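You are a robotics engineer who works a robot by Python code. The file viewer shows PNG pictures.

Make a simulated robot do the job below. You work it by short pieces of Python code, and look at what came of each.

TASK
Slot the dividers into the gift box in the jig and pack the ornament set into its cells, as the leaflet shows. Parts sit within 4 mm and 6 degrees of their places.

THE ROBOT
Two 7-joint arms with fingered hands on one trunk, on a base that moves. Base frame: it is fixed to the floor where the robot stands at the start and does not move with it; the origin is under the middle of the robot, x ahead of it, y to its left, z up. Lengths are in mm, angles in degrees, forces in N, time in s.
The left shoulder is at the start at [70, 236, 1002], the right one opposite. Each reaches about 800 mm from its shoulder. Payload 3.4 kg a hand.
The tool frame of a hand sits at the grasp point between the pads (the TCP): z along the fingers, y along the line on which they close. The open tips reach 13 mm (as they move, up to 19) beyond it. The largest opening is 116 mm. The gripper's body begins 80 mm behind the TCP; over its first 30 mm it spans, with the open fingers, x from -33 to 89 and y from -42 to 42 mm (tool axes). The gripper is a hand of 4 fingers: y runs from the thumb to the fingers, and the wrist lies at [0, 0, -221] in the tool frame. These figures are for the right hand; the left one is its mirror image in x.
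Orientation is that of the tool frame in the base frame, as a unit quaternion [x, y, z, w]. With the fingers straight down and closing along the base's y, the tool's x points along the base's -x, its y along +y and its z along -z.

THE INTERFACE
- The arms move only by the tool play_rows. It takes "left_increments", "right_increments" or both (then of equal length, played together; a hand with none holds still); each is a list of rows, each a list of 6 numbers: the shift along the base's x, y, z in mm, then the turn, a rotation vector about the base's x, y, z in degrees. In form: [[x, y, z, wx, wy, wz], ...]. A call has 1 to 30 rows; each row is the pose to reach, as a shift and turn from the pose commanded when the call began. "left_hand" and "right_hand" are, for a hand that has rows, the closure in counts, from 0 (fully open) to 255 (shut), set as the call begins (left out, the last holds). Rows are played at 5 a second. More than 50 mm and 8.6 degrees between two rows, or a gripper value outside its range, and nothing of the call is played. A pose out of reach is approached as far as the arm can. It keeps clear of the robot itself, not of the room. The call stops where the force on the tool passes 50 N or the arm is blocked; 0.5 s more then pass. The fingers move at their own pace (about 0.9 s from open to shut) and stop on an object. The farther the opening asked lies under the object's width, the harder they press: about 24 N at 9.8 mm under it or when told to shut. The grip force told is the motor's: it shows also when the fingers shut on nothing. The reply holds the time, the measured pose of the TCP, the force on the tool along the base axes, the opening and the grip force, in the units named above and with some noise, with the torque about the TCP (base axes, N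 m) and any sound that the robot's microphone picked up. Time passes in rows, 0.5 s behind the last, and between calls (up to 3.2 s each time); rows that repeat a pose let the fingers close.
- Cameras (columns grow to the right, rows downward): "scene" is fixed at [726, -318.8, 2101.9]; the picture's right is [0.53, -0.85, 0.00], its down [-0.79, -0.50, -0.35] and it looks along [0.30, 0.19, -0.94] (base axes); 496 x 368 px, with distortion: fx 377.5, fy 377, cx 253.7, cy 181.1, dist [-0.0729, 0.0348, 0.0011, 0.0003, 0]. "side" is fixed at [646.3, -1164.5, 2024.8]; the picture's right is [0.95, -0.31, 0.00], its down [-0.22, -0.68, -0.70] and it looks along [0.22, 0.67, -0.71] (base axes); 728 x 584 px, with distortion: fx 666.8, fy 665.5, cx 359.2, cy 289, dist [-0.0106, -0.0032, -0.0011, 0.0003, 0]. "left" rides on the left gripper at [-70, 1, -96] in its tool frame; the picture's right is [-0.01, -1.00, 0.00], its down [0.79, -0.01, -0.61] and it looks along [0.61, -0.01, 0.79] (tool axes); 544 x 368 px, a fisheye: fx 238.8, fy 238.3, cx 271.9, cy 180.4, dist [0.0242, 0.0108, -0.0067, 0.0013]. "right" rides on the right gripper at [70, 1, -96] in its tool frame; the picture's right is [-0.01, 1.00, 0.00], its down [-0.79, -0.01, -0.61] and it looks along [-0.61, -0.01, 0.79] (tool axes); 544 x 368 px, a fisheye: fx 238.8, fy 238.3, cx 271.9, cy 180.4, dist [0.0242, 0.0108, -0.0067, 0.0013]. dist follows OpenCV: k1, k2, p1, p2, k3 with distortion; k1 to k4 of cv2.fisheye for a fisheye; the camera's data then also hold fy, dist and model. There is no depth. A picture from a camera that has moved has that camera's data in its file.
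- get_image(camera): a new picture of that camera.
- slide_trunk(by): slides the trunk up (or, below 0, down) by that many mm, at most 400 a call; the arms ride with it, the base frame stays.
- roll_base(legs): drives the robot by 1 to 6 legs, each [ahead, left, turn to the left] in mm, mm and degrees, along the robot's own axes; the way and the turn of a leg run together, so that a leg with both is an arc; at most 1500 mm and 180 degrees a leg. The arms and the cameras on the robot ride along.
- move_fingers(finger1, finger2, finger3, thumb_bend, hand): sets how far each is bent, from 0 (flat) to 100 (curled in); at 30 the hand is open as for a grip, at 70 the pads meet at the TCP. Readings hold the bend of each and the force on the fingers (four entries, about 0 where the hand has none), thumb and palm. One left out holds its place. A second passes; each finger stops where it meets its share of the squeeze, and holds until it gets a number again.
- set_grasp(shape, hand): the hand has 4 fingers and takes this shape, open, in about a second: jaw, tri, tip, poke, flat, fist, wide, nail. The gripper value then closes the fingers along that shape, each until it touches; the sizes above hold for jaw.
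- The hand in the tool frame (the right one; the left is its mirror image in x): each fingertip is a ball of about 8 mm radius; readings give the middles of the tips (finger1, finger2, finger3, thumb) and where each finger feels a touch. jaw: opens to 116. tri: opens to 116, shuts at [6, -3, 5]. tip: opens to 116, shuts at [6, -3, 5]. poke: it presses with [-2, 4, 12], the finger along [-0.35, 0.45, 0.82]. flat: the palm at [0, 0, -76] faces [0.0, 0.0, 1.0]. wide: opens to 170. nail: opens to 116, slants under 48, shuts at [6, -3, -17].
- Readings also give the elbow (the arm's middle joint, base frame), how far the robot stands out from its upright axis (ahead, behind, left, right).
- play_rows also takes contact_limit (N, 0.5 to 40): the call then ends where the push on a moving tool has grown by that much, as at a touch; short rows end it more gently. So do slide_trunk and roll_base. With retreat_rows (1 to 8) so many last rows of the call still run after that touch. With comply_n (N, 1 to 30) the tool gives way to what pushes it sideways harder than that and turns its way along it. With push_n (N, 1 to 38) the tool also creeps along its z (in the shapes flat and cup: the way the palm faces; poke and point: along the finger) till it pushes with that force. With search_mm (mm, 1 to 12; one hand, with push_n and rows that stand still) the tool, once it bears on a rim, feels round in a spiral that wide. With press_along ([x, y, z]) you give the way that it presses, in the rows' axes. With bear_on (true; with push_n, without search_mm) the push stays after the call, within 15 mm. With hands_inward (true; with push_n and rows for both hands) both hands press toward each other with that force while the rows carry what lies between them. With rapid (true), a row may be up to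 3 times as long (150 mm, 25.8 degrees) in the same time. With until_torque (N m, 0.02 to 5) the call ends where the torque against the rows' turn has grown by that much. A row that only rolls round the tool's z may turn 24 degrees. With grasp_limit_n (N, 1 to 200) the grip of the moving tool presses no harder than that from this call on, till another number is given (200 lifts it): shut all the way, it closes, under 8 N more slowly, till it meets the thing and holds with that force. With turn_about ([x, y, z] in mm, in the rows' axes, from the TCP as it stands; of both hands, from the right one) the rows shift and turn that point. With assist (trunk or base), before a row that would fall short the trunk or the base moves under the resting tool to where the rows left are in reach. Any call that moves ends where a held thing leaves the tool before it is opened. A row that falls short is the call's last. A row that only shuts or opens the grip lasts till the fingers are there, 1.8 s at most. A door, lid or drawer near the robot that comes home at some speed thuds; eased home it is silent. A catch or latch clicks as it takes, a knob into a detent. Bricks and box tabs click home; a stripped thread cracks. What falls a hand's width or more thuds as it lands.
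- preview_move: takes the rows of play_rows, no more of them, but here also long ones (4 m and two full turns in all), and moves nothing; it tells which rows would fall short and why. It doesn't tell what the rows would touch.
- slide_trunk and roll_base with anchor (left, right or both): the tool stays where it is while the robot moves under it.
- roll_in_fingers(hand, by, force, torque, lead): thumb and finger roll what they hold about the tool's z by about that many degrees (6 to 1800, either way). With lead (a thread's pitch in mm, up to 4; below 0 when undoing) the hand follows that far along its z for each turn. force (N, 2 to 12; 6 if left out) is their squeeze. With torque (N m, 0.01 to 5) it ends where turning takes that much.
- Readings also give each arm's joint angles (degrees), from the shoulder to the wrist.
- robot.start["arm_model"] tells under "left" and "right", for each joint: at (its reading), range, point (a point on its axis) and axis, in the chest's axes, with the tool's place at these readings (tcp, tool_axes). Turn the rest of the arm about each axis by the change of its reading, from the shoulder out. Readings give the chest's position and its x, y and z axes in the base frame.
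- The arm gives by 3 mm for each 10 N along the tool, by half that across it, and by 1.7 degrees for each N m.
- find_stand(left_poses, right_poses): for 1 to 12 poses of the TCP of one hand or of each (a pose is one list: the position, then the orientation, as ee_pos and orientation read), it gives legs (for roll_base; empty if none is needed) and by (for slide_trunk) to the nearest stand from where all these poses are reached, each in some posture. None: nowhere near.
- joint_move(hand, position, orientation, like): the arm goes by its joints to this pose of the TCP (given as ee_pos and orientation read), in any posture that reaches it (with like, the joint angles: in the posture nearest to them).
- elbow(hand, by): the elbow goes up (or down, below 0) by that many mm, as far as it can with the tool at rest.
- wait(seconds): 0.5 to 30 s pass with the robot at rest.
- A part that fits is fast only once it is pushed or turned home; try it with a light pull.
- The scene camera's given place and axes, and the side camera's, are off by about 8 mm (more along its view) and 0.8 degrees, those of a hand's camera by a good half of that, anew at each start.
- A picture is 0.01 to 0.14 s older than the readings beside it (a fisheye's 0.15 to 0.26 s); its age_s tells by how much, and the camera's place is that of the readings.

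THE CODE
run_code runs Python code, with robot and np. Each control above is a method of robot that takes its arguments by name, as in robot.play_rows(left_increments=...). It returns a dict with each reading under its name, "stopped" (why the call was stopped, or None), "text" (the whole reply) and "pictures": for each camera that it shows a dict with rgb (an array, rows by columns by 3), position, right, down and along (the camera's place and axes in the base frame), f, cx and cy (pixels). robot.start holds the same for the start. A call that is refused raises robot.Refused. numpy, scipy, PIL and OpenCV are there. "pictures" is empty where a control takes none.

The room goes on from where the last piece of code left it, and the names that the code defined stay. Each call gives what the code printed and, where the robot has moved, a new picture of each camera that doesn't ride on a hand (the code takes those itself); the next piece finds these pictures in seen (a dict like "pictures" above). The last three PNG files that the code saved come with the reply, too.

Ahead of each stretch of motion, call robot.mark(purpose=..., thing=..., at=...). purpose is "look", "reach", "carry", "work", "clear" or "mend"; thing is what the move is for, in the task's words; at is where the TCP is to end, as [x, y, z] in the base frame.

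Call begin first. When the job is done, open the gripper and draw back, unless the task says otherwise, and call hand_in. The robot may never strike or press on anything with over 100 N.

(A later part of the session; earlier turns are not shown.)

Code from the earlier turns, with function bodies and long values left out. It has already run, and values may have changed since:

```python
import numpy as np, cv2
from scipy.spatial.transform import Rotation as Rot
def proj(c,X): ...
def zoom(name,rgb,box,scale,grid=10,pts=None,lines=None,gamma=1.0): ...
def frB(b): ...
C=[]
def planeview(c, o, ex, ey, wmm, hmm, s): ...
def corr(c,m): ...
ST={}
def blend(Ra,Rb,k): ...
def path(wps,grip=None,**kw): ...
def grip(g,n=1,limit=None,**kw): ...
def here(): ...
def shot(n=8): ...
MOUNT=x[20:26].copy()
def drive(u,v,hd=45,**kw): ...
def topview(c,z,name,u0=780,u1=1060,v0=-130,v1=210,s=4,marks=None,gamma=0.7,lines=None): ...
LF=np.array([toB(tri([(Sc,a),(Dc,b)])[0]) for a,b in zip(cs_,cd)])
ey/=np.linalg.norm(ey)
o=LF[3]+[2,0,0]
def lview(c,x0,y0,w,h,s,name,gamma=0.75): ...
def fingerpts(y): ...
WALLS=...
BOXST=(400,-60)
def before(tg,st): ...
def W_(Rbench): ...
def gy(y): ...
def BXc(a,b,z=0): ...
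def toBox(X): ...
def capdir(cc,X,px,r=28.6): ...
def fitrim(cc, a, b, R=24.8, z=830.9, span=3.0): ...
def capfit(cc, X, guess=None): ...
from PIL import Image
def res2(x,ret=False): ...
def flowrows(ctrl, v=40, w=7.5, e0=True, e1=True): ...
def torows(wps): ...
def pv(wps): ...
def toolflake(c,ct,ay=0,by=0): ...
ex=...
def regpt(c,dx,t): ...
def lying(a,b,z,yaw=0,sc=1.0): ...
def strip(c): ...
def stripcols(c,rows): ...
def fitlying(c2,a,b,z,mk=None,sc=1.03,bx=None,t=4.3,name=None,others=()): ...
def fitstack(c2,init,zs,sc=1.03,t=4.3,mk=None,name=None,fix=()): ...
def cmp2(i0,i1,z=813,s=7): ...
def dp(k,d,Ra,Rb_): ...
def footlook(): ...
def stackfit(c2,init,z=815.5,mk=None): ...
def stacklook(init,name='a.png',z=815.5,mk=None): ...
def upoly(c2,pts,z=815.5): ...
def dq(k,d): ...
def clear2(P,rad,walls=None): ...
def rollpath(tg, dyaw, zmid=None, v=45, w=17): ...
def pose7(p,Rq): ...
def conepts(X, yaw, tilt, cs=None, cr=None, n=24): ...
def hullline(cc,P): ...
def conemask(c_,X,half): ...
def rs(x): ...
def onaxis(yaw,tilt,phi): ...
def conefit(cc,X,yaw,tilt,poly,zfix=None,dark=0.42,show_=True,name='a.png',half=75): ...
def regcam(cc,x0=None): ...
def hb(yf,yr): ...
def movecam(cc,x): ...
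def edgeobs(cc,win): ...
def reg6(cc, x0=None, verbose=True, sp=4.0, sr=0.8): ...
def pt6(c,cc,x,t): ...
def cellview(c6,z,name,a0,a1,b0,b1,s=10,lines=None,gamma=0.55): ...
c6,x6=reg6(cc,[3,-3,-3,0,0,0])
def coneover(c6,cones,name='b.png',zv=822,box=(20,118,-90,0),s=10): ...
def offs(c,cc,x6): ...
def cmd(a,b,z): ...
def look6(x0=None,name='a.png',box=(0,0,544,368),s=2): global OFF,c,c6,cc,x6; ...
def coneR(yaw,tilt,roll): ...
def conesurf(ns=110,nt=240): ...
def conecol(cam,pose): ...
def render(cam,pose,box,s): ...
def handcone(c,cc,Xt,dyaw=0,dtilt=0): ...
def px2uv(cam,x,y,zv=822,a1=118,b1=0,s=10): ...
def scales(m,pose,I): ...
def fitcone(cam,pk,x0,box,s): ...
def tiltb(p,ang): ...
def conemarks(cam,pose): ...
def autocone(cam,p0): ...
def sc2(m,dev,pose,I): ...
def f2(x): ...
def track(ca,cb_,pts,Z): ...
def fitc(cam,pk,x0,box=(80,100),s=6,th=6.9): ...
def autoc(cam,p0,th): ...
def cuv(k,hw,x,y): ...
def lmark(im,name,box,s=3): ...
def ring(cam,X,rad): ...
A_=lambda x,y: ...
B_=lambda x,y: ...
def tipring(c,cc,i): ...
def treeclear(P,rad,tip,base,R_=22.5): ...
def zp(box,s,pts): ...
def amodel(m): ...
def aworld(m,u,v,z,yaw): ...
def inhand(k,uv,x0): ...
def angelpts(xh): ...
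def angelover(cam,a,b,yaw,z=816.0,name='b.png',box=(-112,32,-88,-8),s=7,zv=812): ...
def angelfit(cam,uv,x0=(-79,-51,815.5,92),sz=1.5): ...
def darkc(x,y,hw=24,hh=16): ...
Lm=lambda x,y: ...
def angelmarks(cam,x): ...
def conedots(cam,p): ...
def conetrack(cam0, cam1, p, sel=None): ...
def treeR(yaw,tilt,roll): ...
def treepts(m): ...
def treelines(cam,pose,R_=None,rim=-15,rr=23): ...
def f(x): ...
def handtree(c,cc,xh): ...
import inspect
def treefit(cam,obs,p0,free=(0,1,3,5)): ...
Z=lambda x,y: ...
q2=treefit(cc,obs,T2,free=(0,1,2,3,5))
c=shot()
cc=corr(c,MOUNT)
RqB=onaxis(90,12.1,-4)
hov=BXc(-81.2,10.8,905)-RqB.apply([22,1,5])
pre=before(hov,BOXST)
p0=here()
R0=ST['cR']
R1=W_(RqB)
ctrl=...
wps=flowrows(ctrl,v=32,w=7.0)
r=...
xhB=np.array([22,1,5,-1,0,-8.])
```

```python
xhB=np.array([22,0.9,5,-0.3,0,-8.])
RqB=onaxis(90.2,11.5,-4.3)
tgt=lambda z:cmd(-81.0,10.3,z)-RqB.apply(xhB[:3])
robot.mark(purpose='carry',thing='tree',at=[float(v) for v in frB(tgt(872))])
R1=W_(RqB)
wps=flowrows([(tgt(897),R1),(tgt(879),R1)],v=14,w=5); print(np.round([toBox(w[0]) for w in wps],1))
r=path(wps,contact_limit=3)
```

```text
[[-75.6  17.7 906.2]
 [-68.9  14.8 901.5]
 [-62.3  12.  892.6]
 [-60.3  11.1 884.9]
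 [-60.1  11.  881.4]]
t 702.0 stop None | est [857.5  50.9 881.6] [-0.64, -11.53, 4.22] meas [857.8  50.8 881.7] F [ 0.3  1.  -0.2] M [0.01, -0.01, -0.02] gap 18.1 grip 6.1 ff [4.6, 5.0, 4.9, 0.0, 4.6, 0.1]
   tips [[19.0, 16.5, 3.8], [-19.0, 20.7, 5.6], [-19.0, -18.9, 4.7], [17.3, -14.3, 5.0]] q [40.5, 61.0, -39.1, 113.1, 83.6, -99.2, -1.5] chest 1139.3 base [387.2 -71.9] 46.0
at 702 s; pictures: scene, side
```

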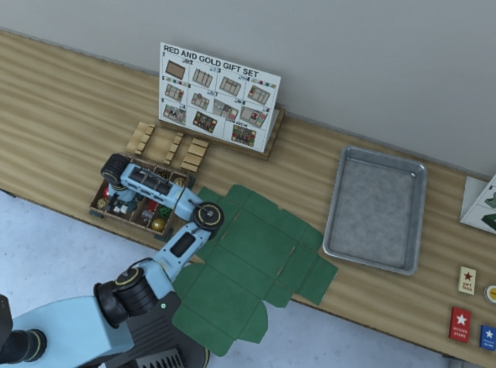

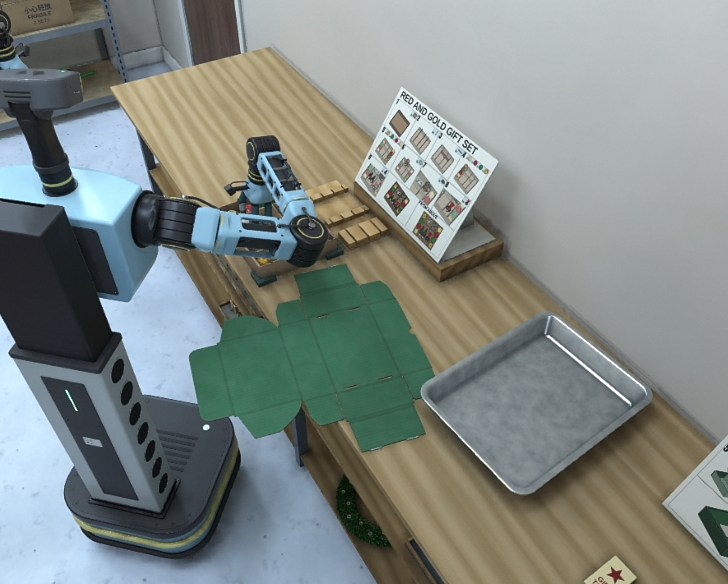

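```python
look6()
Rh=Rot.from_euler('ZYX',xhB[3:],degrees=True)
print(pt6(c,cc,x6,xhB[:3]), pt6(c,cc,x6,np.array(xhB[:3])+Rh.apply([-95,0,0])))
```

```text
shot 221
   reg6 [3.12, -0.4, 0.19, -0.51, 0.58, 0.11] {'a-108': (75, -0.2), 'a28': (20, 0.2), 'b-142': (10, 0.1), 'b-81': (14, -0.1), 'b-14': (40, 0.3), 'b81': (12, -0.2), 'b142': (10, -0.0)} rms 0.15
tcp [-57.1   9.2 881.2] OFF [ 2.4 -1.5 -0.3]
tips [[-76.3, 25.8, 882.6], [-39.5, 30.3, 873.1], [-39.6, -9.3, 871.5], [-75.2, -4.8, 879.1]]
[-79.6  10.3 881. ] [ 13.3  11.2 861.1]
at 702 s; pictures: a.png
```

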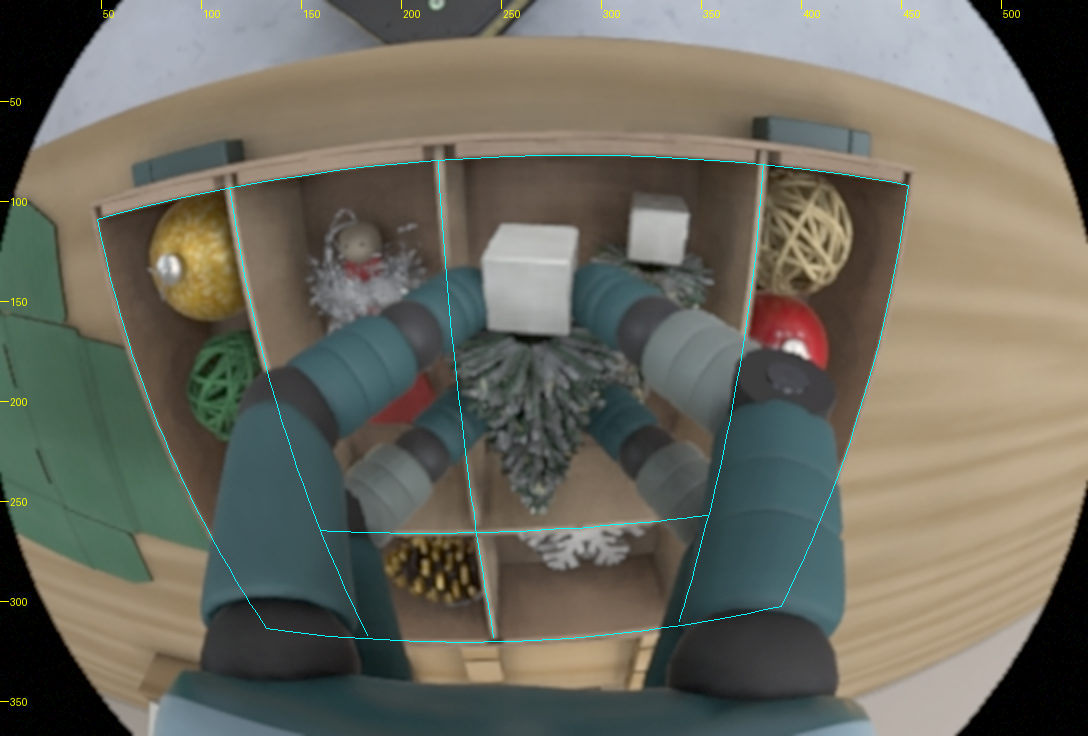

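```python
p0=here(); d=np.array([-0.6,0.1,-9.0])
r=path([(p0+d*f,ST['cR']) for f in (0.4,0.8,1,1)],contact_limit=2.8)
```

```text
t 703.1 stop None | est [857.3  51.1 872.5] [-0.59, -11.49, 4.22] meas [857.6  51.  872.4] F [ 0.1 -0.2  0.1] M [-0.03, 0.02, 0.0] gap 18.1 grip 6.3 ff [4.7, 5.0, 4.9, 0.0, 4.6, 0.0]
   tips [[19.0, 16.5, 3.8], [-19.0, 20.7, 5.6], [-19.0, -18.9, 4.7], [17.3, -14.3, 5.0]] q [39.5, 60.9, -39.6, 112.8, 82.6, -97.9, -2.0] chest 1139.3 base [387.2 -71.9] 46.0
at 703 s; pictures: scene, side
```

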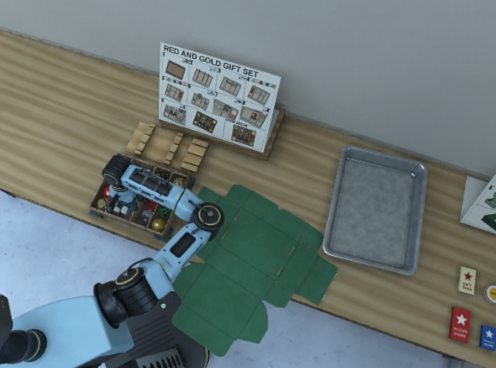

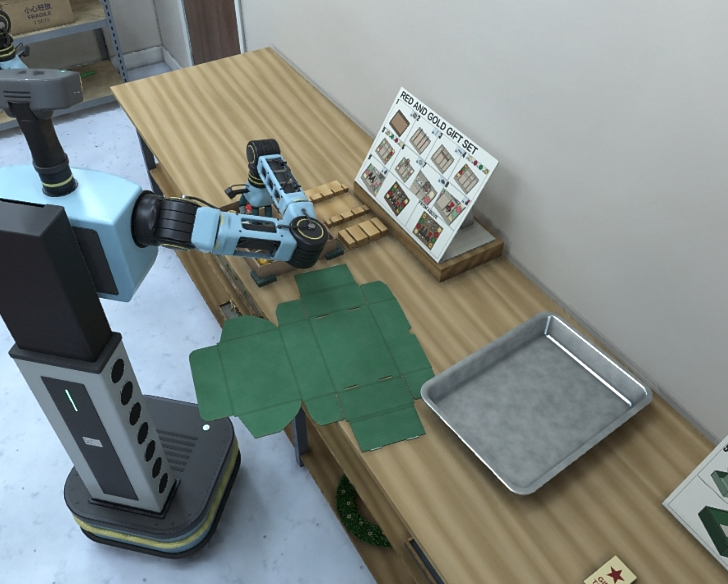

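```python
look6()
print(pt6(c,cc,x6,xhB[:3]), pt6(c,cc,x6,np.array(xhB[:3])+Rh.apply([-95,0,0])))
```

```text
shot 222
   reg6 [2.78, -0.33, -1.57, -0.37, 0.5, 0.08] {'a-108': (76, -0.3), 'a28': (34, 0.2), 'b-142': (8, 0.1), 'b-81': (14, -0.1), 'b-14': (38, 0.3), 'b81': (12, -0.2), 'b142': (10, -0.0)} rms 0.14
tcp [-57.5   9.6 870.4] OFF [ 2.2 -1.  -2.1]
tips [[-76.7, 26.3, 871.7], [-39.9, 30.7, 862.3], [-40.1, -8.8, 860.6], [-75.6, -4.4, 868.2]]
[-80.   10.8 870.2] [ 12.9  11.7 850.4]
at 703 s; pictures: a.png
```

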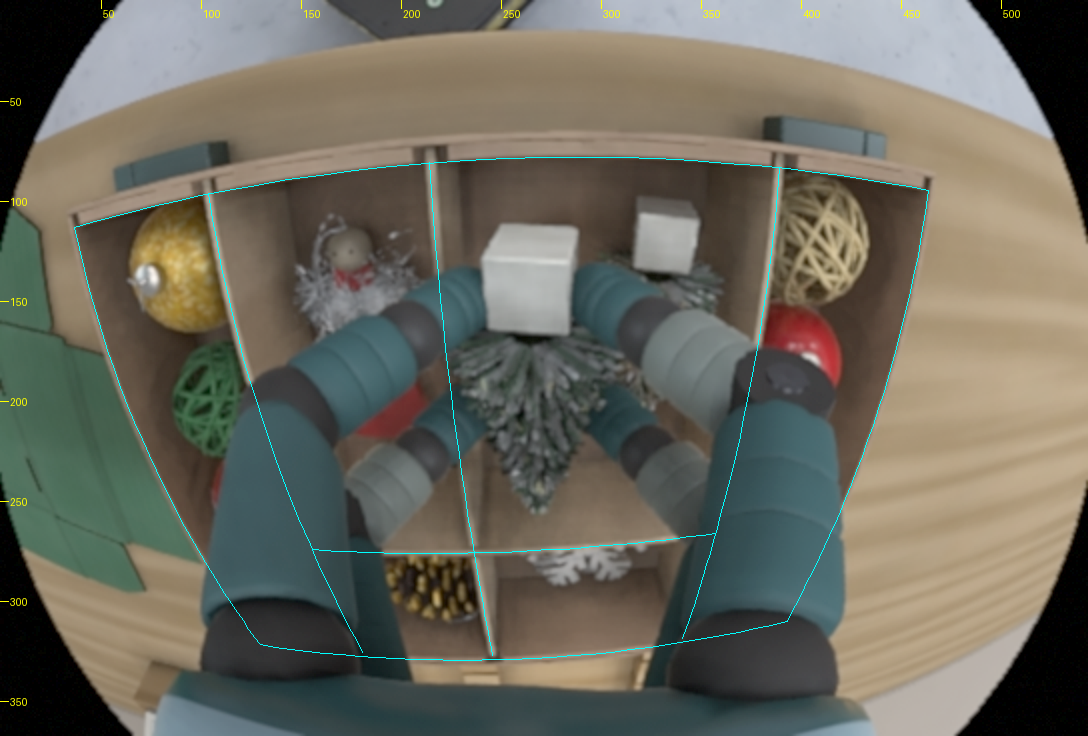

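```python
p0=here()
robot.mark(purpose='clear',thing='tree',at=[float(v) for v in frB(p0+[0,0,30])])
r=path([(p0+[0,-0.2,z],ST['cR']) for z in (0.5,1,1)],grip=gy(26))
```

```text
t 704.8 stop None | est [856.5  51.7 873.1] [-0.61, -11.45, 4.21] meas [856.3  52.  872.9] F [ 0.4 -0.1  0.4] M [0.02, 0.01, 0.0] gap 35.7 grip 0.0 ff [0.0, 0.0, 0.0, 0.0, 0.1, 0.0]
   tips [[18.9, 25.8, 4.9], [-18.8, 27.4, 5.1], [-19.7, -26.5, 4.8], [17.5, -26.1, 4.5]] q [39.6, 60.9, -39.6, 113.0, 82.7, -98.1, -1.8] chest 1139.3 base [387.2 -71.9] 46.0
at 705 s; pictures: scene, side
```

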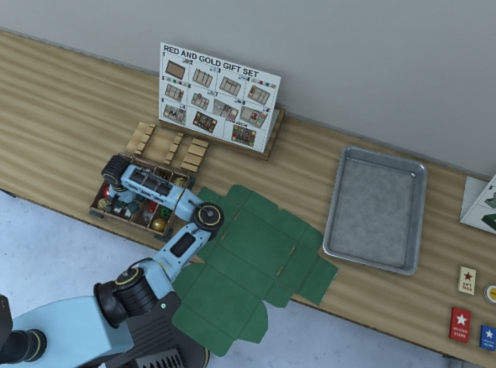

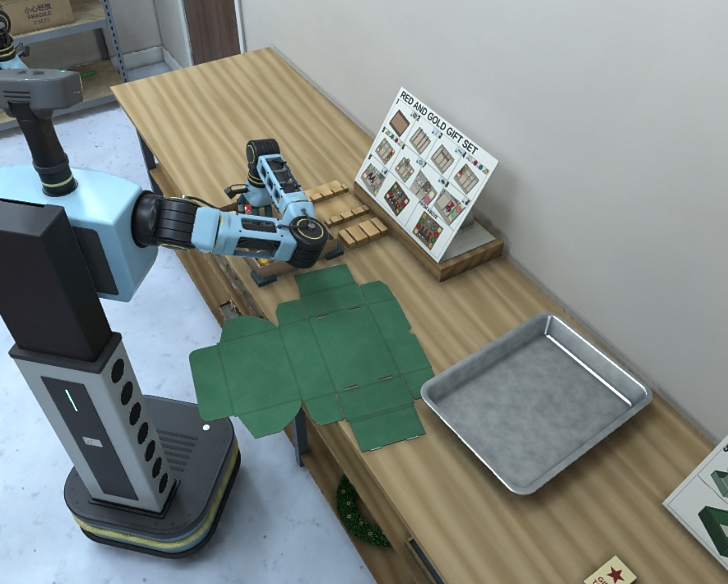

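```python
look6()
pB=np.r_[BXc(-81.2,10.8,826.5),90,12.1,-13.7]; pA=np.r_[BXc(-81.2,56.7,826.5),90,12.1,-13.7]
zoom('b.png',c['rgb'],(215,85,365,240),6,grid=10,gamma=0.6,lines=treelines(c6,pA)+treelines(c6,pB))
zoom('c.png',c['rgb'],(215,85,365,240),6,grid=10,gamma=0.6)
```

```text
shot 223
   reg6 [3.34, 1.68, -1.42, -0.39, 0.66, 0.01] {'a-108': (76, -0.1), 'a28': (35, 0.1), 'b-142': (9, 0.0), 'b-81': (14, -0.1), 'b-14': (42, 0.3), 'b81': (12, -0.2), 'b142': (7, 0.0)} rms 0.23
tcp [-58.   12.2 871. ] OFF [ 1.9  1.4 -2.3]
tips [[-77.2, 38.2, 871.9], [-40.4, 39.9, 863.9], [-40.0, -13.9, 860.5], [-76.3, -13.6, 868.6]]
at 705 s; pictures: a.png, b.png, c.png
```

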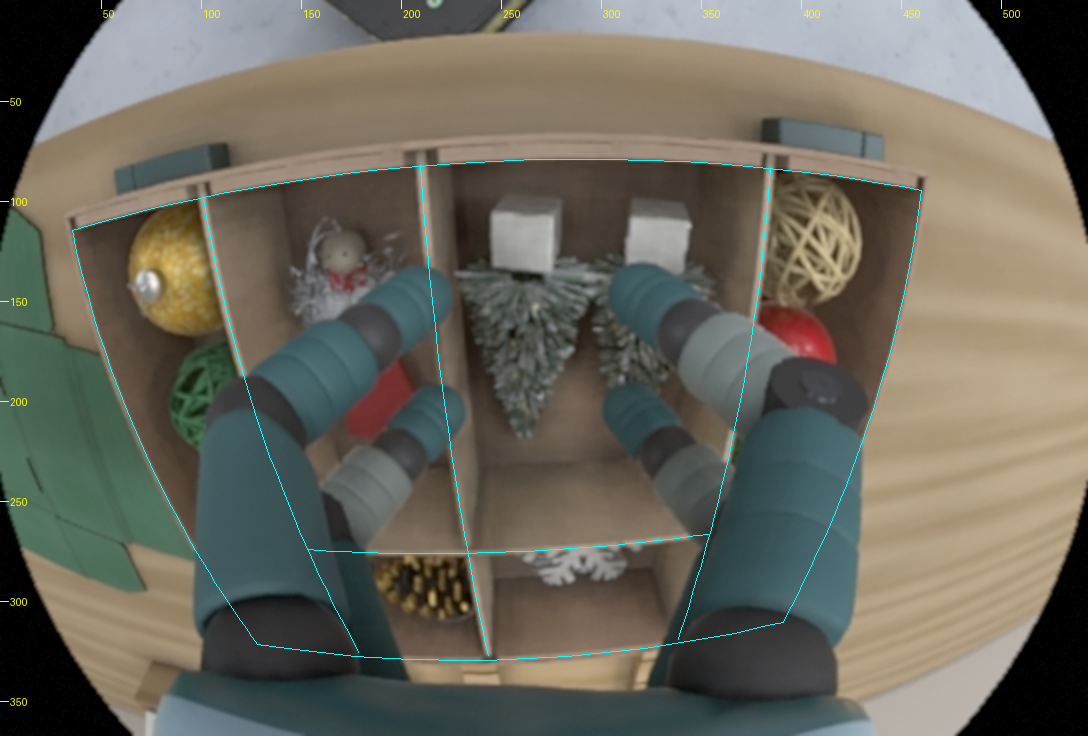

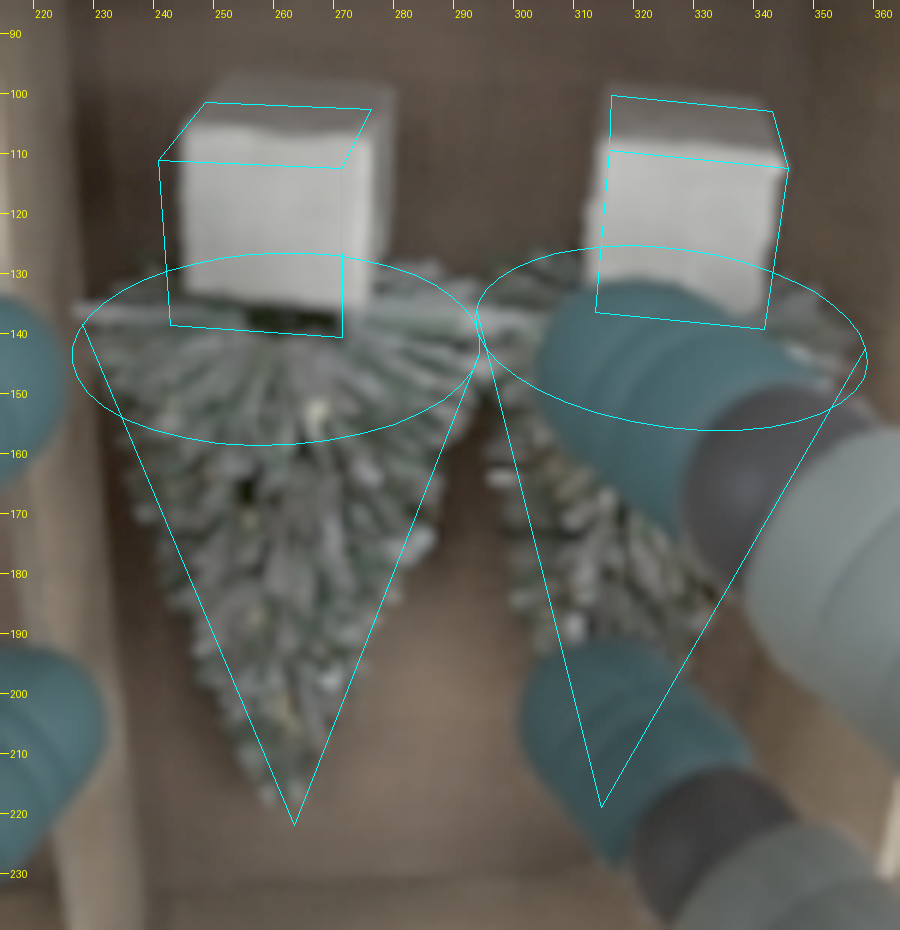

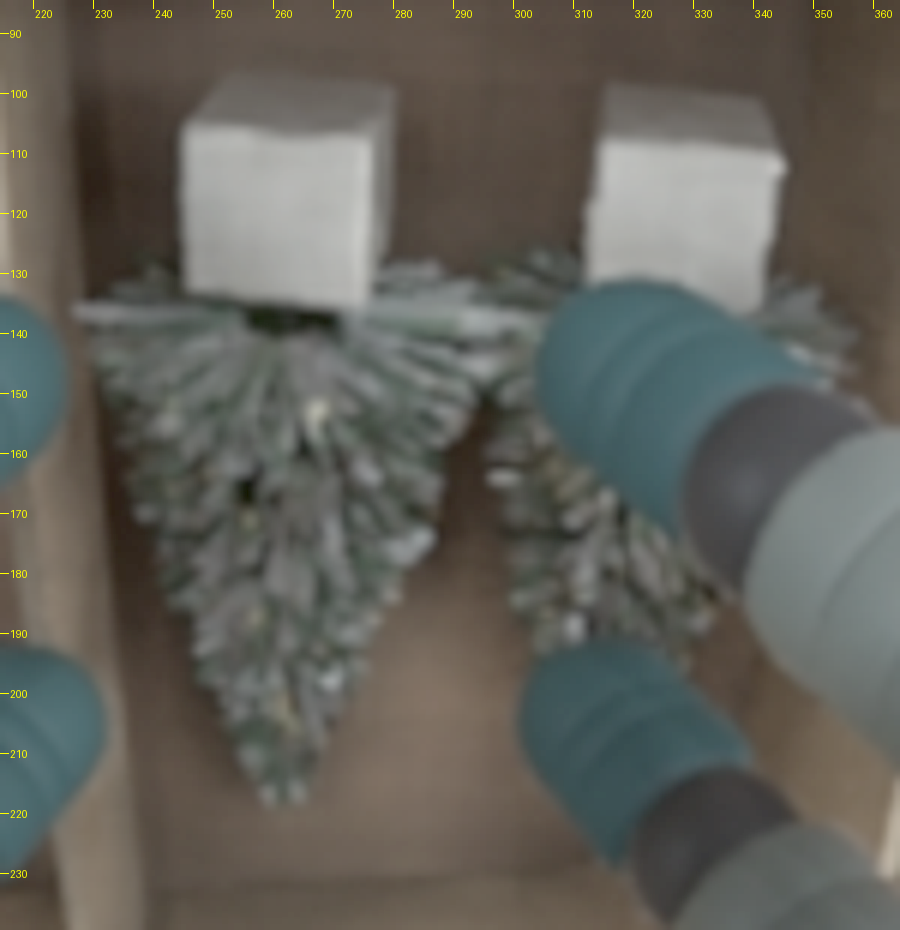

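```python
Z=lambda x,y:(215+x/6-0.5,85+y/6-0.5)
obsB={'ept':Z(181,123),'emt':Z(373,136),'ipt':Z(186,292),'imt':Z(368,308),'epb':Z(225,74),'emb':Z(397,84),'tip':Z(284,812)}
qB1=treefit(c6,obsB,pB); qB2=treefit(c6,obsB,pB,free=(0,1,2,3,5)); qB3=treefit(c6,obsB,pB,free=(0,1,2,3,4,5))
obsA={'ept':Z(597,137),'emt':Z(786,157),'epb':Z(606,82),'emb':Z(766,98),'ipt':Z(584,305)}
qA1=treefit(c6,{k:obsA[k] for k in ('ept','emt','epb','emb')},pA,free=(0,1,5))
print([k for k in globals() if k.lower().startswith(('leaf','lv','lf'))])
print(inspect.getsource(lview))
```

```text
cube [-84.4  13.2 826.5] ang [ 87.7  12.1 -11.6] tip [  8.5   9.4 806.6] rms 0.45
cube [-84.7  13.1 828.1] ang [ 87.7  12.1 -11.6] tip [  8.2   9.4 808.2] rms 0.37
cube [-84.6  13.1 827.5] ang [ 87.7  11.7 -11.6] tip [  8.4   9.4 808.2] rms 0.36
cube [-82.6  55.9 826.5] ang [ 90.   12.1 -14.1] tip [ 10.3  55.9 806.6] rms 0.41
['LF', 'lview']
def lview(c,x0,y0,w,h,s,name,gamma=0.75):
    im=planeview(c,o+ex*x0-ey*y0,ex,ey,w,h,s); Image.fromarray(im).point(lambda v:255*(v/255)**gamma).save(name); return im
at 705 s; pictures: none, as the robot has not moved
```

```python
print(WALLS)
X,e=fitrim(c6,-79,-112,z=828.3); px=capfit(c6,X); n=capdir(c6,X,px,28.3); print(px)
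```

```text
[(108, 115, -143, 143, 856), (-115, -108, -143, 143, 856), (-115, 115, 141.5, 143.5, 856), (-115, 115, -143.5, -141.5, 856), (-110, 110, 79.8, 82.6, 853.5), (-110, 110, -15.9, -13.1, 853.5), (-110, 110, -82.6, -79.8, 853.5), (27.6, 30.4, -85.5, 85.5, 853.5), (-200, 200, -200, 200, 806.3)]
   rim: in box [ -83.1 -109.3] R 25.1 inliers 50 of 50
   cap tilt toward u -3.1, toward v 0.8
[ 72.9 142.5]
at 705 s; pictures: none, as the robot has not moved
```

```python
import types
for k,v in list(globals().items()):
    if k.startswith('_') or isinstance(v,(types.FunctionType,types.ModuleType,type)): continue
    try:
        s=repr(np.round(np.array(v,float),1).tolist()) if not isinstance(v,dict) else repr(list(v.keys()))
    except Exception: s=type(v).__name__
    if len(s)<110 and len(k)>=2: print(k,s,end=' | ')
print()
for y in (45,52,57,62,66): print(y,np.round(fingerpts(y)[:14],1).tolist())
```

```text
.3] | IT list | t1 [939.5, -191.9, 905.0] | p0 [856.9, 51.2, 872.5] | yw 0.0 | via list | e2 [0.2, 0.0, 1.0] | aa [-95.0, -75.0, -55.0, -30.0, -5.0, 15.0, 45.0, 65.0, 85.0, 98.0] | GC 237.4 | dx0 [-2.3, 0.6, 0.1, 0.0] | tc [-77.5, -112.0, 886.3] | h1 [833.3, -67.5, 856.7] | col str | aw [50.0, 53.0, 56.0, 59.0, 62.0, 65.0, 68.0, 71.0, 74.0, 77.0, 80.0, 83.0] | T_ [[46.4, -0.3, 810.1], [46.7, -38.8, 815.0], [-85.3, -38.0, 825.3], [-85.6, -0.7, 820.1]] | Rl Rotation | TB [[-54.4, -91.5, 861.1], [-52.9, -129.1, 860.5], [-143.0, -129.1, 868.4], [-141.8, -91.5, 868.8]] | offk [19.0, 0.0, 4.5] | mid [-82.6, -112.5, 866.3] | Rk0 Rotation | Xb [837.0, -66.8, 830.2] | offb [30.5, 1.1, 30.8] | n0 [-0.1, -0.2, 1.0] | Rfix Rotation | Rk2 Rotation | dx2 [-3.0, 3.9, 0.0, 3.2] | uv [[265.2, 88.7], [260.2, 90.5], [269.3, 90.2], [268.2, 132.5], [249.7, 173.3], [291.3, 171.5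], [270.6, 175.5]] | sd ['position', 'right', 'down', 'along', 'f', 'cx', 'cy', 'fy', 'dist', 'model', 'age_s', 'rgb'] | sc ['position', 'right', 'down', 'along', 'f', 'cx', 'cy', 'fy', 'dist', 'model', 'age_s', 'rgb'] | dx_ [-2.2, 0.3, 0.0, -0.9] | v0 78.0 | mu 0.5 | se 3.4 | FL [[1084.0, -80.2, 837.2], [1124.2, -80.2, 837.2], [1164.8, -80.2, 837.2]] | Rf Rotation | FP list | VS list | res [0, -5, -10, -15] | FSC 1.0 | bx [70.0, 130.0, 190.0, 240.0] | mk [[[470.2, 13.8], [500.7, 27.0], [527.9, 67.8], [485.4, 154.0], [443.9, 163.8], [418.8, 158.7]]] | Xt [-2.3, -0.3, 6.3] | fz 31.0 | DXB [-1.2, 0.8, 0.6] | foot [2.3, 1.5, 59.0] | fin [1000.1, -4.8, 858.7] | p_ [44.3, -40.7, 821.2, 184.4, -7.4, 19.9] | R_ Rotation | e1 [0.0, 1.0, -0.0] | a_ 79.0 | b_ 113.5 | X_ [998.4, 151.9, 828.4] | n_ 5.0 | piv [917.7, -4.8, 857.8] | pn [37.9, 32.8, 814.4] | Rl2 Rotation | P0 [71.6, -45.5, 820.5, 195.0, -5.0, 0.0] | end [982.6, 36.5, 902.0] | cell [[[947.0, 27.4], [1024.6, 27.4], [1024.6, 120.3], [947.0, 120.3], [947.0, 27.4]]] | x1 [68.8, 34.5, -0.2] | P2 [[72.6, 34.5, 0.4], [67.9, 33.7, 1.3]] | offd [0.0, 42.0, 4.8] | Rd Rotation | od [0.0, 65.5, 5.0] | Rd2 Rotation | Tm [78.7, 34.2, 817.7] | od0 [-0.3, 42.2, 5.4] | Rd3 Rotation | P1 [989.0, 74.8, 820.6] | P3 [[72.4, 32.5, -1.9], [67.0, 34.8, -0.1], [69.3, 35.8, 2.0]] | Rn Rotation | o1 [19.0, 66.0, 5.0] | Rd4 Rotation | ini [[72.5, 33.0, 0.0], [66.0, 33.5, 0.0], [69.0, 35.7, 1.9]] | Rd5 Rotation | axn [-0.1, -0.1, -1.0] | bot [893.7, 20.2, 824.0] | nn [-0.5, -0.9] | Pa [[72.7, 32.0, -2.7], [67.5, 32.1, -1.0], [68.8, 33.5, 1.7]] | cl [[139.0, 25.8, 94.9, 87.9, 45.7, 1.9, 36.1, 59.1], [139.0, 25.3, 94.6, 86.8, 42.4, 0.2, 35.5, 59.0]] | p1 [90.0, -45.5, 821.8, 181.6, -6.6, -77.4] | p2 [48.6, -45.2, 821.8, 178.5, -6.6, 7.0] | save_ ['cp',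 'cR', 'n', 'p', 'R', 'm'] | hv [996.6, -6.5, 912.0] | CS [0.0, 3.0, 8.0, 15.0, 24.0, 32.0, 42.0, 50.0, 56.0, 58.0] | CR [5.0, 11.0, 15.0, 17.8, 18.5, 17.5, 13.5, 8.5, 4.5, 0.5] | VV list | X0 [1146.0, -852.0, 823.5] | HS list | c_ ['position', 'right', 'down', 'along', 'f', 'cx', 'cy', 'fy', 'dist', 'model', 'age_s', 'rgb'] | hf 19.0 | sh [3.0, 3.6] | offc [-2.5, 0.0, 11.5] | Xc [1146.0, -847.4, 824.3] | axp [-0.4, -0.1, -0.9] | Rv Rotation | phi -15.0 | best tuple | ok 0.0 | Xw [966.0, -7.4, 891.4] | Rt Rotation | pt 36.0 | x6 [3.3, 1.7, -1.4, -0.4, 0.7, 0.0] | x6A [2.8, -7.5, -2.2, 0.4, -0.4, -0.0] | Ru Rotation | ap 70.0 | OFF [1.9, 1.4, -2.3] | CS2 [4.0, 6.0, 10.0, 16.0, 24.0, 32.0, 42.0, 50.0, 56.0, 58.0] | CR2 [3.0, 10.0, 15.0, 18.0, 19.0, 18.0, 14.5, 10.5, 6.0, 0.5] | off2 [-1.0, 0.0, 6.0] | ks [0.0, 0.1, 0.2, 0.3, 0.3, 0.4, 0.5, 0.6, 0.7, 0.8, 0.8, 0.9, 1.0, 1.0] | zs [891.4, 903.4, 910.0, 910.0, 910.0, 910.0, 910.0, 910.0, 910.0, 910.0, 910.0, 910.0, 910.0, 910.0] | ZR 864.2 | pk [-13, -5, -8, 0, 8, 5, -3, 10, 21, 26, 29, -16, -18, 24, 11, -2, 23, 34, -11, 2] | pk1 [0, 8, 13, 5, -5, -8, -13, -3, 3, 10, 18, 11, 26, 24, 29, 34, 31, 23, -16, 2, -10, -2] | pk1b [0, 8, 13, 5, -5, -8, -13, -3, 3, 10, 18, 11, 26, 24, 29, 34, 31, 23, -16, 2, -10, -2] | B0 [916.6, 40.5, 0.0] | MS_ [23.0, -0.2, 16.0, 0.1, -7.6, 0.7] | K1 [89.8, -45.7, 821.2, 182.8, -6.4, -77.0] | K2 [48.2, -44.2, 821.1, 173.5, -5.7, 4.2] | pk2 [0, 8, 5, -5, -13, -8, 21] | pkb [0, 8, 5, -5, -13, -8, 21, -18] | pkb7 [0, 8, 5, -5, -13, -8, 21] | R1 Rotation | pkn [-13, -5, -8, 0, 8, 5, -3, 10, 21, 26, 29, 24, 11, -16, -18] | In [-13.0, -5.0, -8.0, 0.0, 8.0, 5.0, -3.0, 10.0, 21.0, 26.0, 29.0, 24.0, 11.0, -16.0, -18.0] | pk1c [0, 8, 13, 5, -5, -8, -13, -3, 3, 10, 18, 11, 26, 24, 29, 34, 31, 23, -16, 2, -10, -2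] | pkt [-13, -5, -8, 0, 8, 5, -3, 21, 26, 29, 24, 11, 34, -18] | It [-13.0, -5.0, -8.0, 0.0, 8.0, 5.0, -3.0, 21.0, 26.0, 29.0, 24.0, 11.0, 34.0, -18.0] | Rt6 Rotation | MC [22.8, -0.0, 15.9, 0.7, -7.1, -0.4] | PT2 [-13, 0, 8, -8, 21, 26] | PT2b [-13, 0, 8, -8, 21, 26] | good [25.0, 40.0, 41.0, 42.0, 43.0, 73.0, 81.0] | hw 50.0 | offr [-19.0, 0.0, 4.5] | XH [1066.6, -682.4, 818.6] | gA [1069.5, -703.8, 823.0] | ah -62.4 | AN ['head', 'eyeL', 'eyeR', 'star', 'hemL', 'hemR', 'hemM'] | XW [1069.9, -722.5, 817.5] | NM list | CAMS [190, 191, 192, 195, 196, 197] | MA [0.9, 3.2, 7.3, -37.2, 0.1, -80.3, 18.8, -5.0, -82.8] | xh [23.0, 1.0, 4.7, -0.8, 0.0, 0.0] | XHt [8.0, 0.5, 1.5] | S_ [[324.6, 109.8], [716.4, 100.9], [984.5, 106.9], [335.6, 1004.9], [727.1, 1008.3], [993.6, 1000.5]] | db 3.5 | uv_ [[234.8, 114.0]] | a0 66.3 | d2 [-2.1, 4.2, -2.4] | d1 [0.4, 4.0, 0.4] | bp [399.5, -61.9, 0.0] | rel [540.0, -130.0] | ph -13.7 | t2 [939.5, -191.9, 828.0] | q1 [1012.1, -880.2, 828.6, 184.5, 12.1, -11.9] | q2 [1012.2, -880.3, 829.1, 184.5, 12.1, -11.9] | XT [1005.5, -738.0, 825.0] | gT [1006.6, -770.3, 839.4] | TO [206, 169, 73, 207] | tipobs [73, 190] | MT [18.6, 18.9, 95.0] | T1 [1003.6, -756.0, 828.6, 184.5, 12.1, -13.7] | offT [22.5, 0.0, 6.0] | KS [207.0, 206.0, 169.0, 73.0, 190.0] | RT Rotation | PIN [1003.5, -754.5, 828.3] | tl 0.0 | bT 11.2 | inc 36.8 | Rt_ Rotation | extra 0.0 | up [0.1, 0.2, 1.0] | Rin Rotation | pA [835.4, 97.2, 826.5, 90.0, 12.1, -13.7] | obs ['ept', 'emt', 'ipt', 'imt', 'epb', 'emb', 'tip'] | pA1 [833.9, 96.5, 825.6, 89.0, 12.1, -13.2] | pA2 [833.3, 96.1, 828.2, 89.1, 12.1, -13.2] | T2 [1011.4, -882.2, 828.6, 183.8, 12.1, -12.0] | Rg2 Rotation | hov [857.9, 50.0, 905.2] | ctrl list | wps list | ff nan | RqB Rotation | xhB [22.0, 0.9, 5.0, -0.3, 0.0, -8.0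] | Rh Rotation | pB [835.4, 51.3, 826.5, 90.0, 12.1, -13.7] | obsB ['ept', 'emt', 'ipt', 'imt', 'epb', 'emb', 'tip'] | qB1 [832.2, 53.7, 826.5, 87.7, 12.1, -11.6] | qB2 [831.9, 53.6, 828.1, 87.7, 12.1, -11.6] | qB3 [832.0, 53.6, 827.5, 87.7, 11.7, -11.6] | obsA ['ept', 'emt', 'epb', 'emb', 'ipt'] | qA1 [834.0, 96.4, 826.5, 90.0, 12.1, -14.1] | 
45 [[45.0, 4.9, 8.0], [45.4, 2.5, 8.0], [45.8, 0.1, 8.1], [46.1, -2.3, 8.1], [46.5, -4.6, 8.2], [46.9, -7.0, 8.2], [47.3, -9.4, 8.3], [47.6, -11.8, 8.3], [47.6, -11.8, 8.8], [49.3, -14.9, 9.0], [50.9, -18.0, 9.3], [52.5, -21.2, 9.5], [54.1, -24.3, 9.8], [55.8, -27.5, 10.0]]
52 [[52.0, 4.9, 8.0], [52.1, 2.5, 8.0], [52.2, 0.1, 8.1], [52.3, -2.3, 8.1], [52.3, -4.8, 8.2], [52.4, -7.2, 8.2], [52.5, -9.6, 8.3], [52.6, -12.0, 8.3], [52.6, -12.0, 8.8], [53.8, -15.3, 9.0], [55.0, -18.5, 9.3], [56.2, -21.8, 9.5], [57.4, -25.1, 9.8], [58.6, -28.3, 10.0]]
57 [[57.0, 4.9, 8.0], [56.9, 2.5, 8.0], [56.8, 0.0, 8.1], [56.6, -2.4, 8.1], [56.5, -4.8, 8.2], [56.4, -7.3, 8.2], [56.3, -9.7, 8.3], [56.1, -12.2, 8.3], [56.1, -12.2, 8.8], [57.0, -15.5, 9.0], [57.9, -18.9, 9.3], [58.8, -22.2, 9.5], [59.7, -25.6, 9.8], [60.6, -28.9, 10.0]]
62 [[62.0, 5.0, 8.0], [61.7, 2.5, 8.0], [61.3, 0.0, 8.1], [61.0, -2.5, 8.1], [60.7, -4.9, 8.2], [60.3, -7.4, 8.2], [60.0, -9.9, 8.3], [59.7, -12.4, 8.3], [59.7, -12.4, 8.8], [60.3, -15.8, 9.0], [60.9, -19.2, 9.3], [61.5, -22.7, 9.5], [62.1, -26.1, 9.8], [62.7, -29.5, 10.0]]
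66 [[66.0, 5.0, 8.0], [65.5, 2.5, 8.0], [65.0, 0.0, 8.1], [64.5, -2.5, 8.1], [64.0, -5.0, 8.2], [63.5, -7.5, 8.2], [63.0, -10.0, 8.3], [62.5, -12.5, 8.3], [62.5, -12.5, 8.8], [62.9, -16.0, 9.0], [63.2, -19.5, 9.3], [63.6, -23.0, 9.5], [63.9, -26.5, 9.8], [64.3, -30.0, 10.0]]
at 705 s; pictures: none, as the robot has not moved
```

```python
out=[]
for k,v in list(globals().items()):
    if k.startswith('_') or isinstance(v,(types.FunctionType,types.ModuleType,type)): continue
    try:
        s=repr(np.round(np.array(v,float),1).tolist()) if not isinstance(v,dict) else repr({kk:(np.round(vv,1).tolist() if np.size(vv)<8 and not isinstance(vv,(dict,str,Rot)) else '..') for kk,vv in v.items()})
    except Exception: s=type(v).__name__
    if len(s)<260 and s not in('Rotation','list','str') and 'position' not in s: out.append(k+' '+s)
    if k=='t1': break
print(' | '.join(out)[-7000:])
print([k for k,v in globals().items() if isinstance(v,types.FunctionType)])
```

```text
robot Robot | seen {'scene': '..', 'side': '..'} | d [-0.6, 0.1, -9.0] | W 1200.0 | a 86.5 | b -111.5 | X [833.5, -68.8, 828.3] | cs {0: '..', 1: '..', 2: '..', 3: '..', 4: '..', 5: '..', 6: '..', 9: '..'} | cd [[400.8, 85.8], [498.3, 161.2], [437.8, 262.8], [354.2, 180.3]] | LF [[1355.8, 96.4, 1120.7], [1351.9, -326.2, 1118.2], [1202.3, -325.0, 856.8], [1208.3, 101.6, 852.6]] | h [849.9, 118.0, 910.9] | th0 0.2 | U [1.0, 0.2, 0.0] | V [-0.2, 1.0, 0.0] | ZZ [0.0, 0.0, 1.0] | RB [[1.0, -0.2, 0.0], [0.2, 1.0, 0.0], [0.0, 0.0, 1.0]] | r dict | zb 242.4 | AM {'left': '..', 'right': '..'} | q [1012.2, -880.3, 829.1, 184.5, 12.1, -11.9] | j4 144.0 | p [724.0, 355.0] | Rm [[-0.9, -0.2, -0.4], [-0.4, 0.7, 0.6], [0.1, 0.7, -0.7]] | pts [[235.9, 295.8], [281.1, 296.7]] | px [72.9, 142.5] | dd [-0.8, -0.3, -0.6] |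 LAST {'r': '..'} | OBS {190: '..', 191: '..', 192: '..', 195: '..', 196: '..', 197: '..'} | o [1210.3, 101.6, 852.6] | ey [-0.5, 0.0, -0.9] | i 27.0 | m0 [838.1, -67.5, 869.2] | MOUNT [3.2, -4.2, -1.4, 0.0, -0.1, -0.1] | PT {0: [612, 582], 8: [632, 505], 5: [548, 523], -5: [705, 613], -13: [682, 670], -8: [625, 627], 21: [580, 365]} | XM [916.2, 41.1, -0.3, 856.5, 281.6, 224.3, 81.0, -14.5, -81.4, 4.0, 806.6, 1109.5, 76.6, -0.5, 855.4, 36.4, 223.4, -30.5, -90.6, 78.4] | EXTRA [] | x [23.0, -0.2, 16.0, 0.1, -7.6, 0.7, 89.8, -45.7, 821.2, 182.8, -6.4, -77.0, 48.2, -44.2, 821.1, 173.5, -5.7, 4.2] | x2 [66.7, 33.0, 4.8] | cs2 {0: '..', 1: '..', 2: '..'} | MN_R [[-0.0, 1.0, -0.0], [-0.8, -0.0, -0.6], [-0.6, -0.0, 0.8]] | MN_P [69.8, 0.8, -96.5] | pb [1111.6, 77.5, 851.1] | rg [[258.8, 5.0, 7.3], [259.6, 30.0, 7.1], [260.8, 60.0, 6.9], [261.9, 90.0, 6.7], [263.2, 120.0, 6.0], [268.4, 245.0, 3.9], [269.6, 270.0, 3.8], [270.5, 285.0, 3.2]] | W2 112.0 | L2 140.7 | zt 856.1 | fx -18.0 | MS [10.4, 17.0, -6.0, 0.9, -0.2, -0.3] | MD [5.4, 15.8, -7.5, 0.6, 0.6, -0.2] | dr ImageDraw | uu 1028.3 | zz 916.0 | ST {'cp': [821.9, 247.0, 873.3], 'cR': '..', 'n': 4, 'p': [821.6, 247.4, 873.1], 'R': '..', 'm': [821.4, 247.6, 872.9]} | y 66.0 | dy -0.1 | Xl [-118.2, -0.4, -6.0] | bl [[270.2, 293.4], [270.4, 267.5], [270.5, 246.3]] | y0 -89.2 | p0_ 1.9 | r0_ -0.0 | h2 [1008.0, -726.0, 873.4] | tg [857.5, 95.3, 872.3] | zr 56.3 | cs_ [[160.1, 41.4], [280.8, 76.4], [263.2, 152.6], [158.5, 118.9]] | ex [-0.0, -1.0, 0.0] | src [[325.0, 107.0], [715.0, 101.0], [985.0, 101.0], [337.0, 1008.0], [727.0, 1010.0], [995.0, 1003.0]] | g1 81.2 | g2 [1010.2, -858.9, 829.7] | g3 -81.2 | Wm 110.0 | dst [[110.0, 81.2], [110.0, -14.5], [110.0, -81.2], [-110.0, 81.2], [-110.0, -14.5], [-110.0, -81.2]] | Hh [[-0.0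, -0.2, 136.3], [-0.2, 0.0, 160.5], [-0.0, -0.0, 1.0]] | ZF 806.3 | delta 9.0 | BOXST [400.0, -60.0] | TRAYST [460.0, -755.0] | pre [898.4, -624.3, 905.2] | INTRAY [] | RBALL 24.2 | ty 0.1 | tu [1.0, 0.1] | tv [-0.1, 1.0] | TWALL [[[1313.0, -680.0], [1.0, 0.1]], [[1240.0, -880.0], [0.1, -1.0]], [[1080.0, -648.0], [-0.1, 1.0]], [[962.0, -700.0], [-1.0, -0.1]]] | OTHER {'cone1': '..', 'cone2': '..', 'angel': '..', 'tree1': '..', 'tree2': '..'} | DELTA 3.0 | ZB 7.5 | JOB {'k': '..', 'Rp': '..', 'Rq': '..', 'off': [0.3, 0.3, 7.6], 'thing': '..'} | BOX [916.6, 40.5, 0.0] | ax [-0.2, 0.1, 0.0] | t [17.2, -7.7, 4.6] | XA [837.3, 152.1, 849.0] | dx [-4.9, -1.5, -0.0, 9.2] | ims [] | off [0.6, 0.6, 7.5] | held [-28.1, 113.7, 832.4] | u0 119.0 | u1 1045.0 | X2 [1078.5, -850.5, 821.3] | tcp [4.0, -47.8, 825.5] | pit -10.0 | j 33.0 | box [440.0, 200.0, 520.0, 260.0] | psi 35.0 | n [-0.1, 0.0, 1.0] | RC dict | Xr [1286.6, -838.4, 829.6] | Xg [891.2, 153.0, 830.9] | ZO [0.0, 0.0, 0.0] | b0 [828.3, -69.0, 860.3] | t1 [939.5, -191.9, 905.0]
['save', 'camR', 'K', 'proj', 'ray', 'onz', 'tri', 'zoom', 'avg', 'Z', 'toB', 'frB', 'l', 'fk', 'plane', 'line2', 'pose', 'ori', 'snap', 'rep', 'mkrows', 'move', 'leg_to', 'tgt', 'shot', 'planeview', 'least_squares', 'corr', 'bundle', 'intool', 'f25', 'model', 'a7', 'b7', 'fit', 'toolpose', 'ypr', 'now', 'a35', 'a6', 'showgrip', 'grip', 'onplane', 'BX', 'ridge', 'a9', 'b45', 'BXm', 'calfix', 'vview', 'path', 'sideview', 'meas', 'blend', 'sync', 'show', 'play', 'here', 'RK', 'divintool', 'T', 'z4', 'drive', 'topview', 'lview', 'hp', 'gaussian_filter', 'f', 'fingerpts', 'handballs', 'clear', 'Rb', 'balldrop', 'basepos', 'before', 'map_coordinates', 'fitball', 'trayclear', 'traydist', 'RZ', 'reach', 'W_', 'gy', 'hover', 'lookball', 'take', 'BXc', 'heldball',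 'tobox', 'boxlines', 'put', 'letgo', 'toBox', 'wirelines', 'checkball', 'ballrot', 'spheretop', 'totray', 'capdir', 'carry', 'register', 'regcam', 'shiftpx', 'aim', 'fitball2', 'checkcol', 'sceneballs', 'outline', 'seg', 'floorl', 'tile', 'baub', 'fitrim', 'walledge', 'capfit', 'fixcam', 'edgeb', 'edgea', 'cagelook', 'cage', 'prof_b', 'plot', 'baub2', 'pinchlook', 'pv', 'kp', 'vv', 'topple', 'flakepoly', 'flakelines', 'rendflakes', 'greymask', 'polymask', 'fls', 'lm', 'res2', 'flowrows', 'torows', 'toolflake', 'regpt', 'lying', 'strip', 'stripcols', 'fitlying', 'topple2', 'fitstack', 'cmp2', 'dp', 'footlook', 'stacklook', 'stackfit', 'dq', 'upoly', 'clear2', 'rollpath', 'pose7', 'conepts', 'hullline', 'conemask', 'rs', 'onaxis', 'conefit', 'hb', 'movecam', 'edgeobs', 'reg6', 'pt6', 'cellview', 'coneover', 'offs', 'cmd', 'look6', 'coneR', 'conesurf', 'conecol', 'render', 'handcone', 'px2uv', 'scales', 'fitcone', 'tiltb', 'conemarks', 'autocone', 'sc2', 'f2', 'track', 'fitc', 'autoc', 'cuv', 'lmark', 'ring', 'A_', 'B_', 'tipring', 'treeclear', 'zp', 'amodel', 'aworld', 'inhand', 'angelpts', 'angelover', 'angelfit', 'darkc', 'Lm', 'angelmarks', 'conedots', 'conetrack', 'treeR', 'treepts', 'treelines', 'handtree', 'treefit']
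at 705 s; pictures: none, as the robot has not moved
```

```python
import os; print(os.getcwd(), os.listdir('.'))
# which hand pictures see the leaflet's last panels best
cen=frB(o+ex*260-ey*(-60)) if False else None
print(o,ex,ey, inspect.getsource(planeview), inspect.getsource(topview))
Lc=frB(np.mean(LF,0))
for i,ci in enumerate(C):
    try:
        dd=Lc-np.array(ci['position']); D_=np.linalg.norm(dd); cs_=dd@np.array(ci['along'])/D_
        if cs_>0.6 and D_<520: print(i,round(D_),round(cs_,2),proj(ci,[Lc])[0].round(),end=' | ')
    except Exception as e: pass
```

```text
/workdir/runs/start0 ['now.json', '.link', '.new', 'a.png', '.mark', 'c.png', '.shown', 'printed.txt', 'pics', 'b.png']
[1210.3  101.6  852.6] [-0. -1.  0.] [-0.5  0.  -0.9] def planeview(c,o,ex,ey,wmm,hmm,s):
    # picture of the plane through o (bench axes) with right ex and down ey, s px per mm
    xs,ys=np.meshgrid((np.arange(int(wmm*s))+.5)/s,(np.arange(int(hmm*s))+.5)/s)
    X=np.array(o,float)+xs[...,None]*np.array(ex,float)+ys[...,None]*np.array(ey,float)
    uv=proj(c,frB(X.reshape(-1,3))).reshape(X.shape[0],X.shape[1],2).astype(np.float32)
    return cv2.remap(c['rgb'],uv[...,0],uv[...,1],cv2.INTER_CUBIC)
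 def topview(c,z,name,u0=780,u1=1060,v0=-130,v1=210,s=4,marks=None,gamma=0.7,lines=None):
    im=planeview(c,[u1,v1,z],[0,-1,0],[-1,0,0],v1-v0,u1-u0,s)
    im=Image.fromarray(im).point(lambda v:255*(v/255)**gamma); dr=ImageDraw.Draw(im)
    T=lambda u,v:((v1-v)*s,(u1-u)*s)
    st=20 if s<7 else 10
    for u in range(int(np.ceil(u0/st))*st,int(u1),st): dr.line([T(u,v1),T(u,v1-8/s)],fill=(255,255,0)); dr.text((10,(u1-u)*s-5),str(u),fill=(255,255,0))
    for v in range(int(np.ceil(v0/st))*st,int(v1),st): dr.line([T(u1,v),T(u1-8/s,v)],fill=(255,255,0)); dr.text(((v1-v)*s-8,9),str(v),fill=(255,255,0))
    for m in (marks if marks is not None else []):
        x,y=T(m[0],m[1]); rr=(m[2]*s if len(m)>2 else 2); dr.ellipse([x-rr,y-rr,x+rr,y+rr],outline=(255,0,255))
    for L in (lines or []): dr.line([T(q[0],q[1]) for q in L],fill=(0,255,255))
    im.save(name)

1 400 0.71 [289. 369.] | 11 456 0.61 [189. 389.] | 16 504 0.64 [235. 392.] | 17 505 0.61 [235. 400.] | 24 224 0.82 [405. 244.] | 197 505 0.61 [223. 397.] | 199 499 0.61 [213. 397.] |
at 705 s; pictures: none, as the robot has not moved
```

```python
c24=corr(C[24],MOUNT)
im=lview(c24,-10,-10,445,325,3,'a.png')
print(os.listdir('pics')[:5],len(os.listdir('pics')))
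t=open('printed.txt').read(); print(len(t))
```

```text
['2211_right.json', '213_right.png', '1694_scene.json', '1644_right.json', '294_right.json'] 5494
0
at 705 s; pictures: a.png
```

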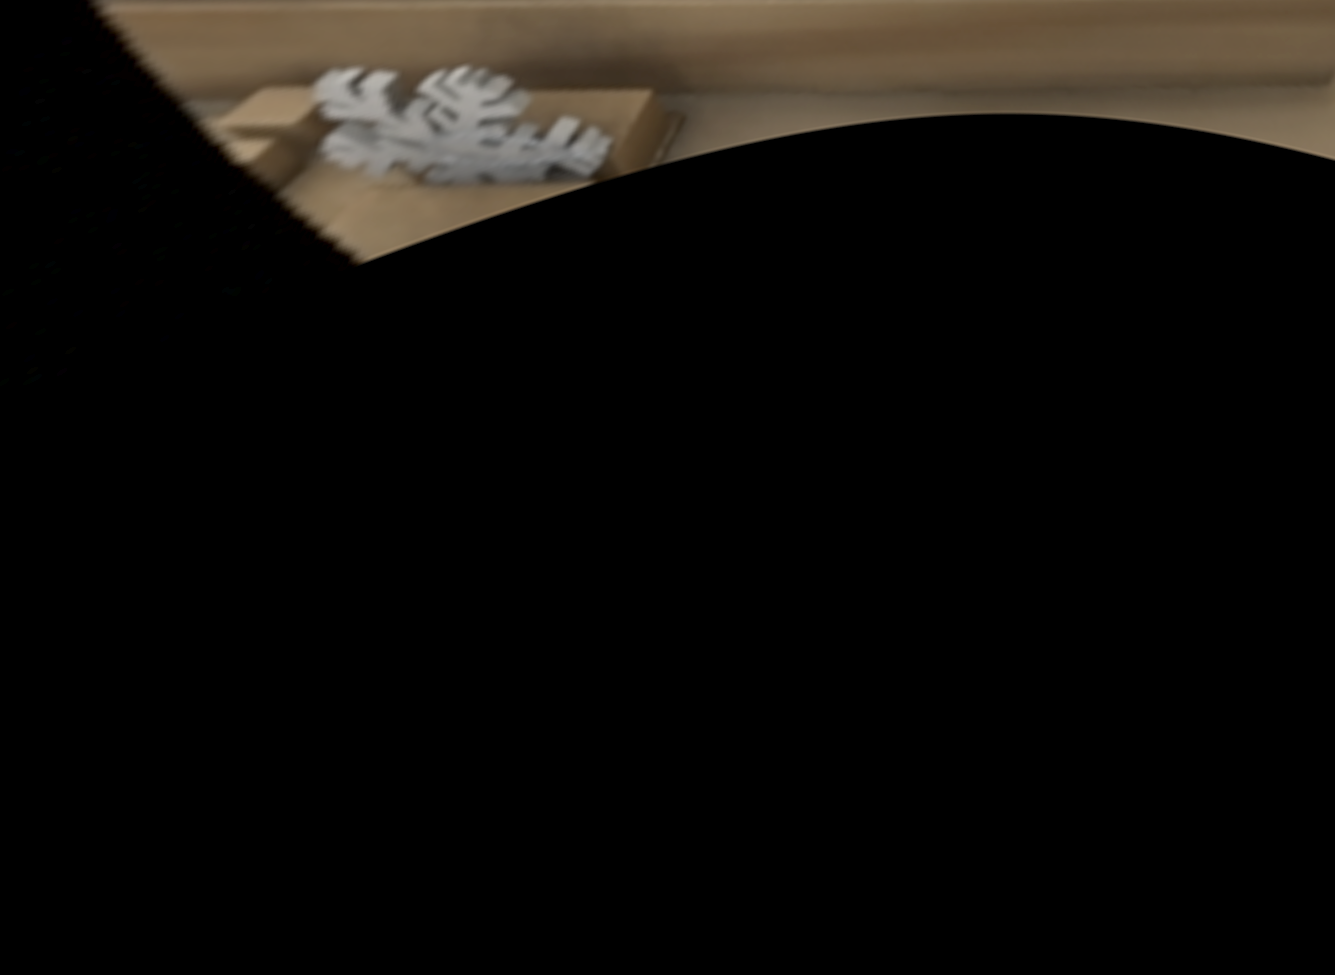

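```python
im=lview(c24,0,290,430,290,3,'a.png')
Image.fromarray(C[24]['rgb']).resize((1088,736),Image.LANCZOS).save('b.png')
```

```text
at 705 s; pictures: a.png, b.png
```

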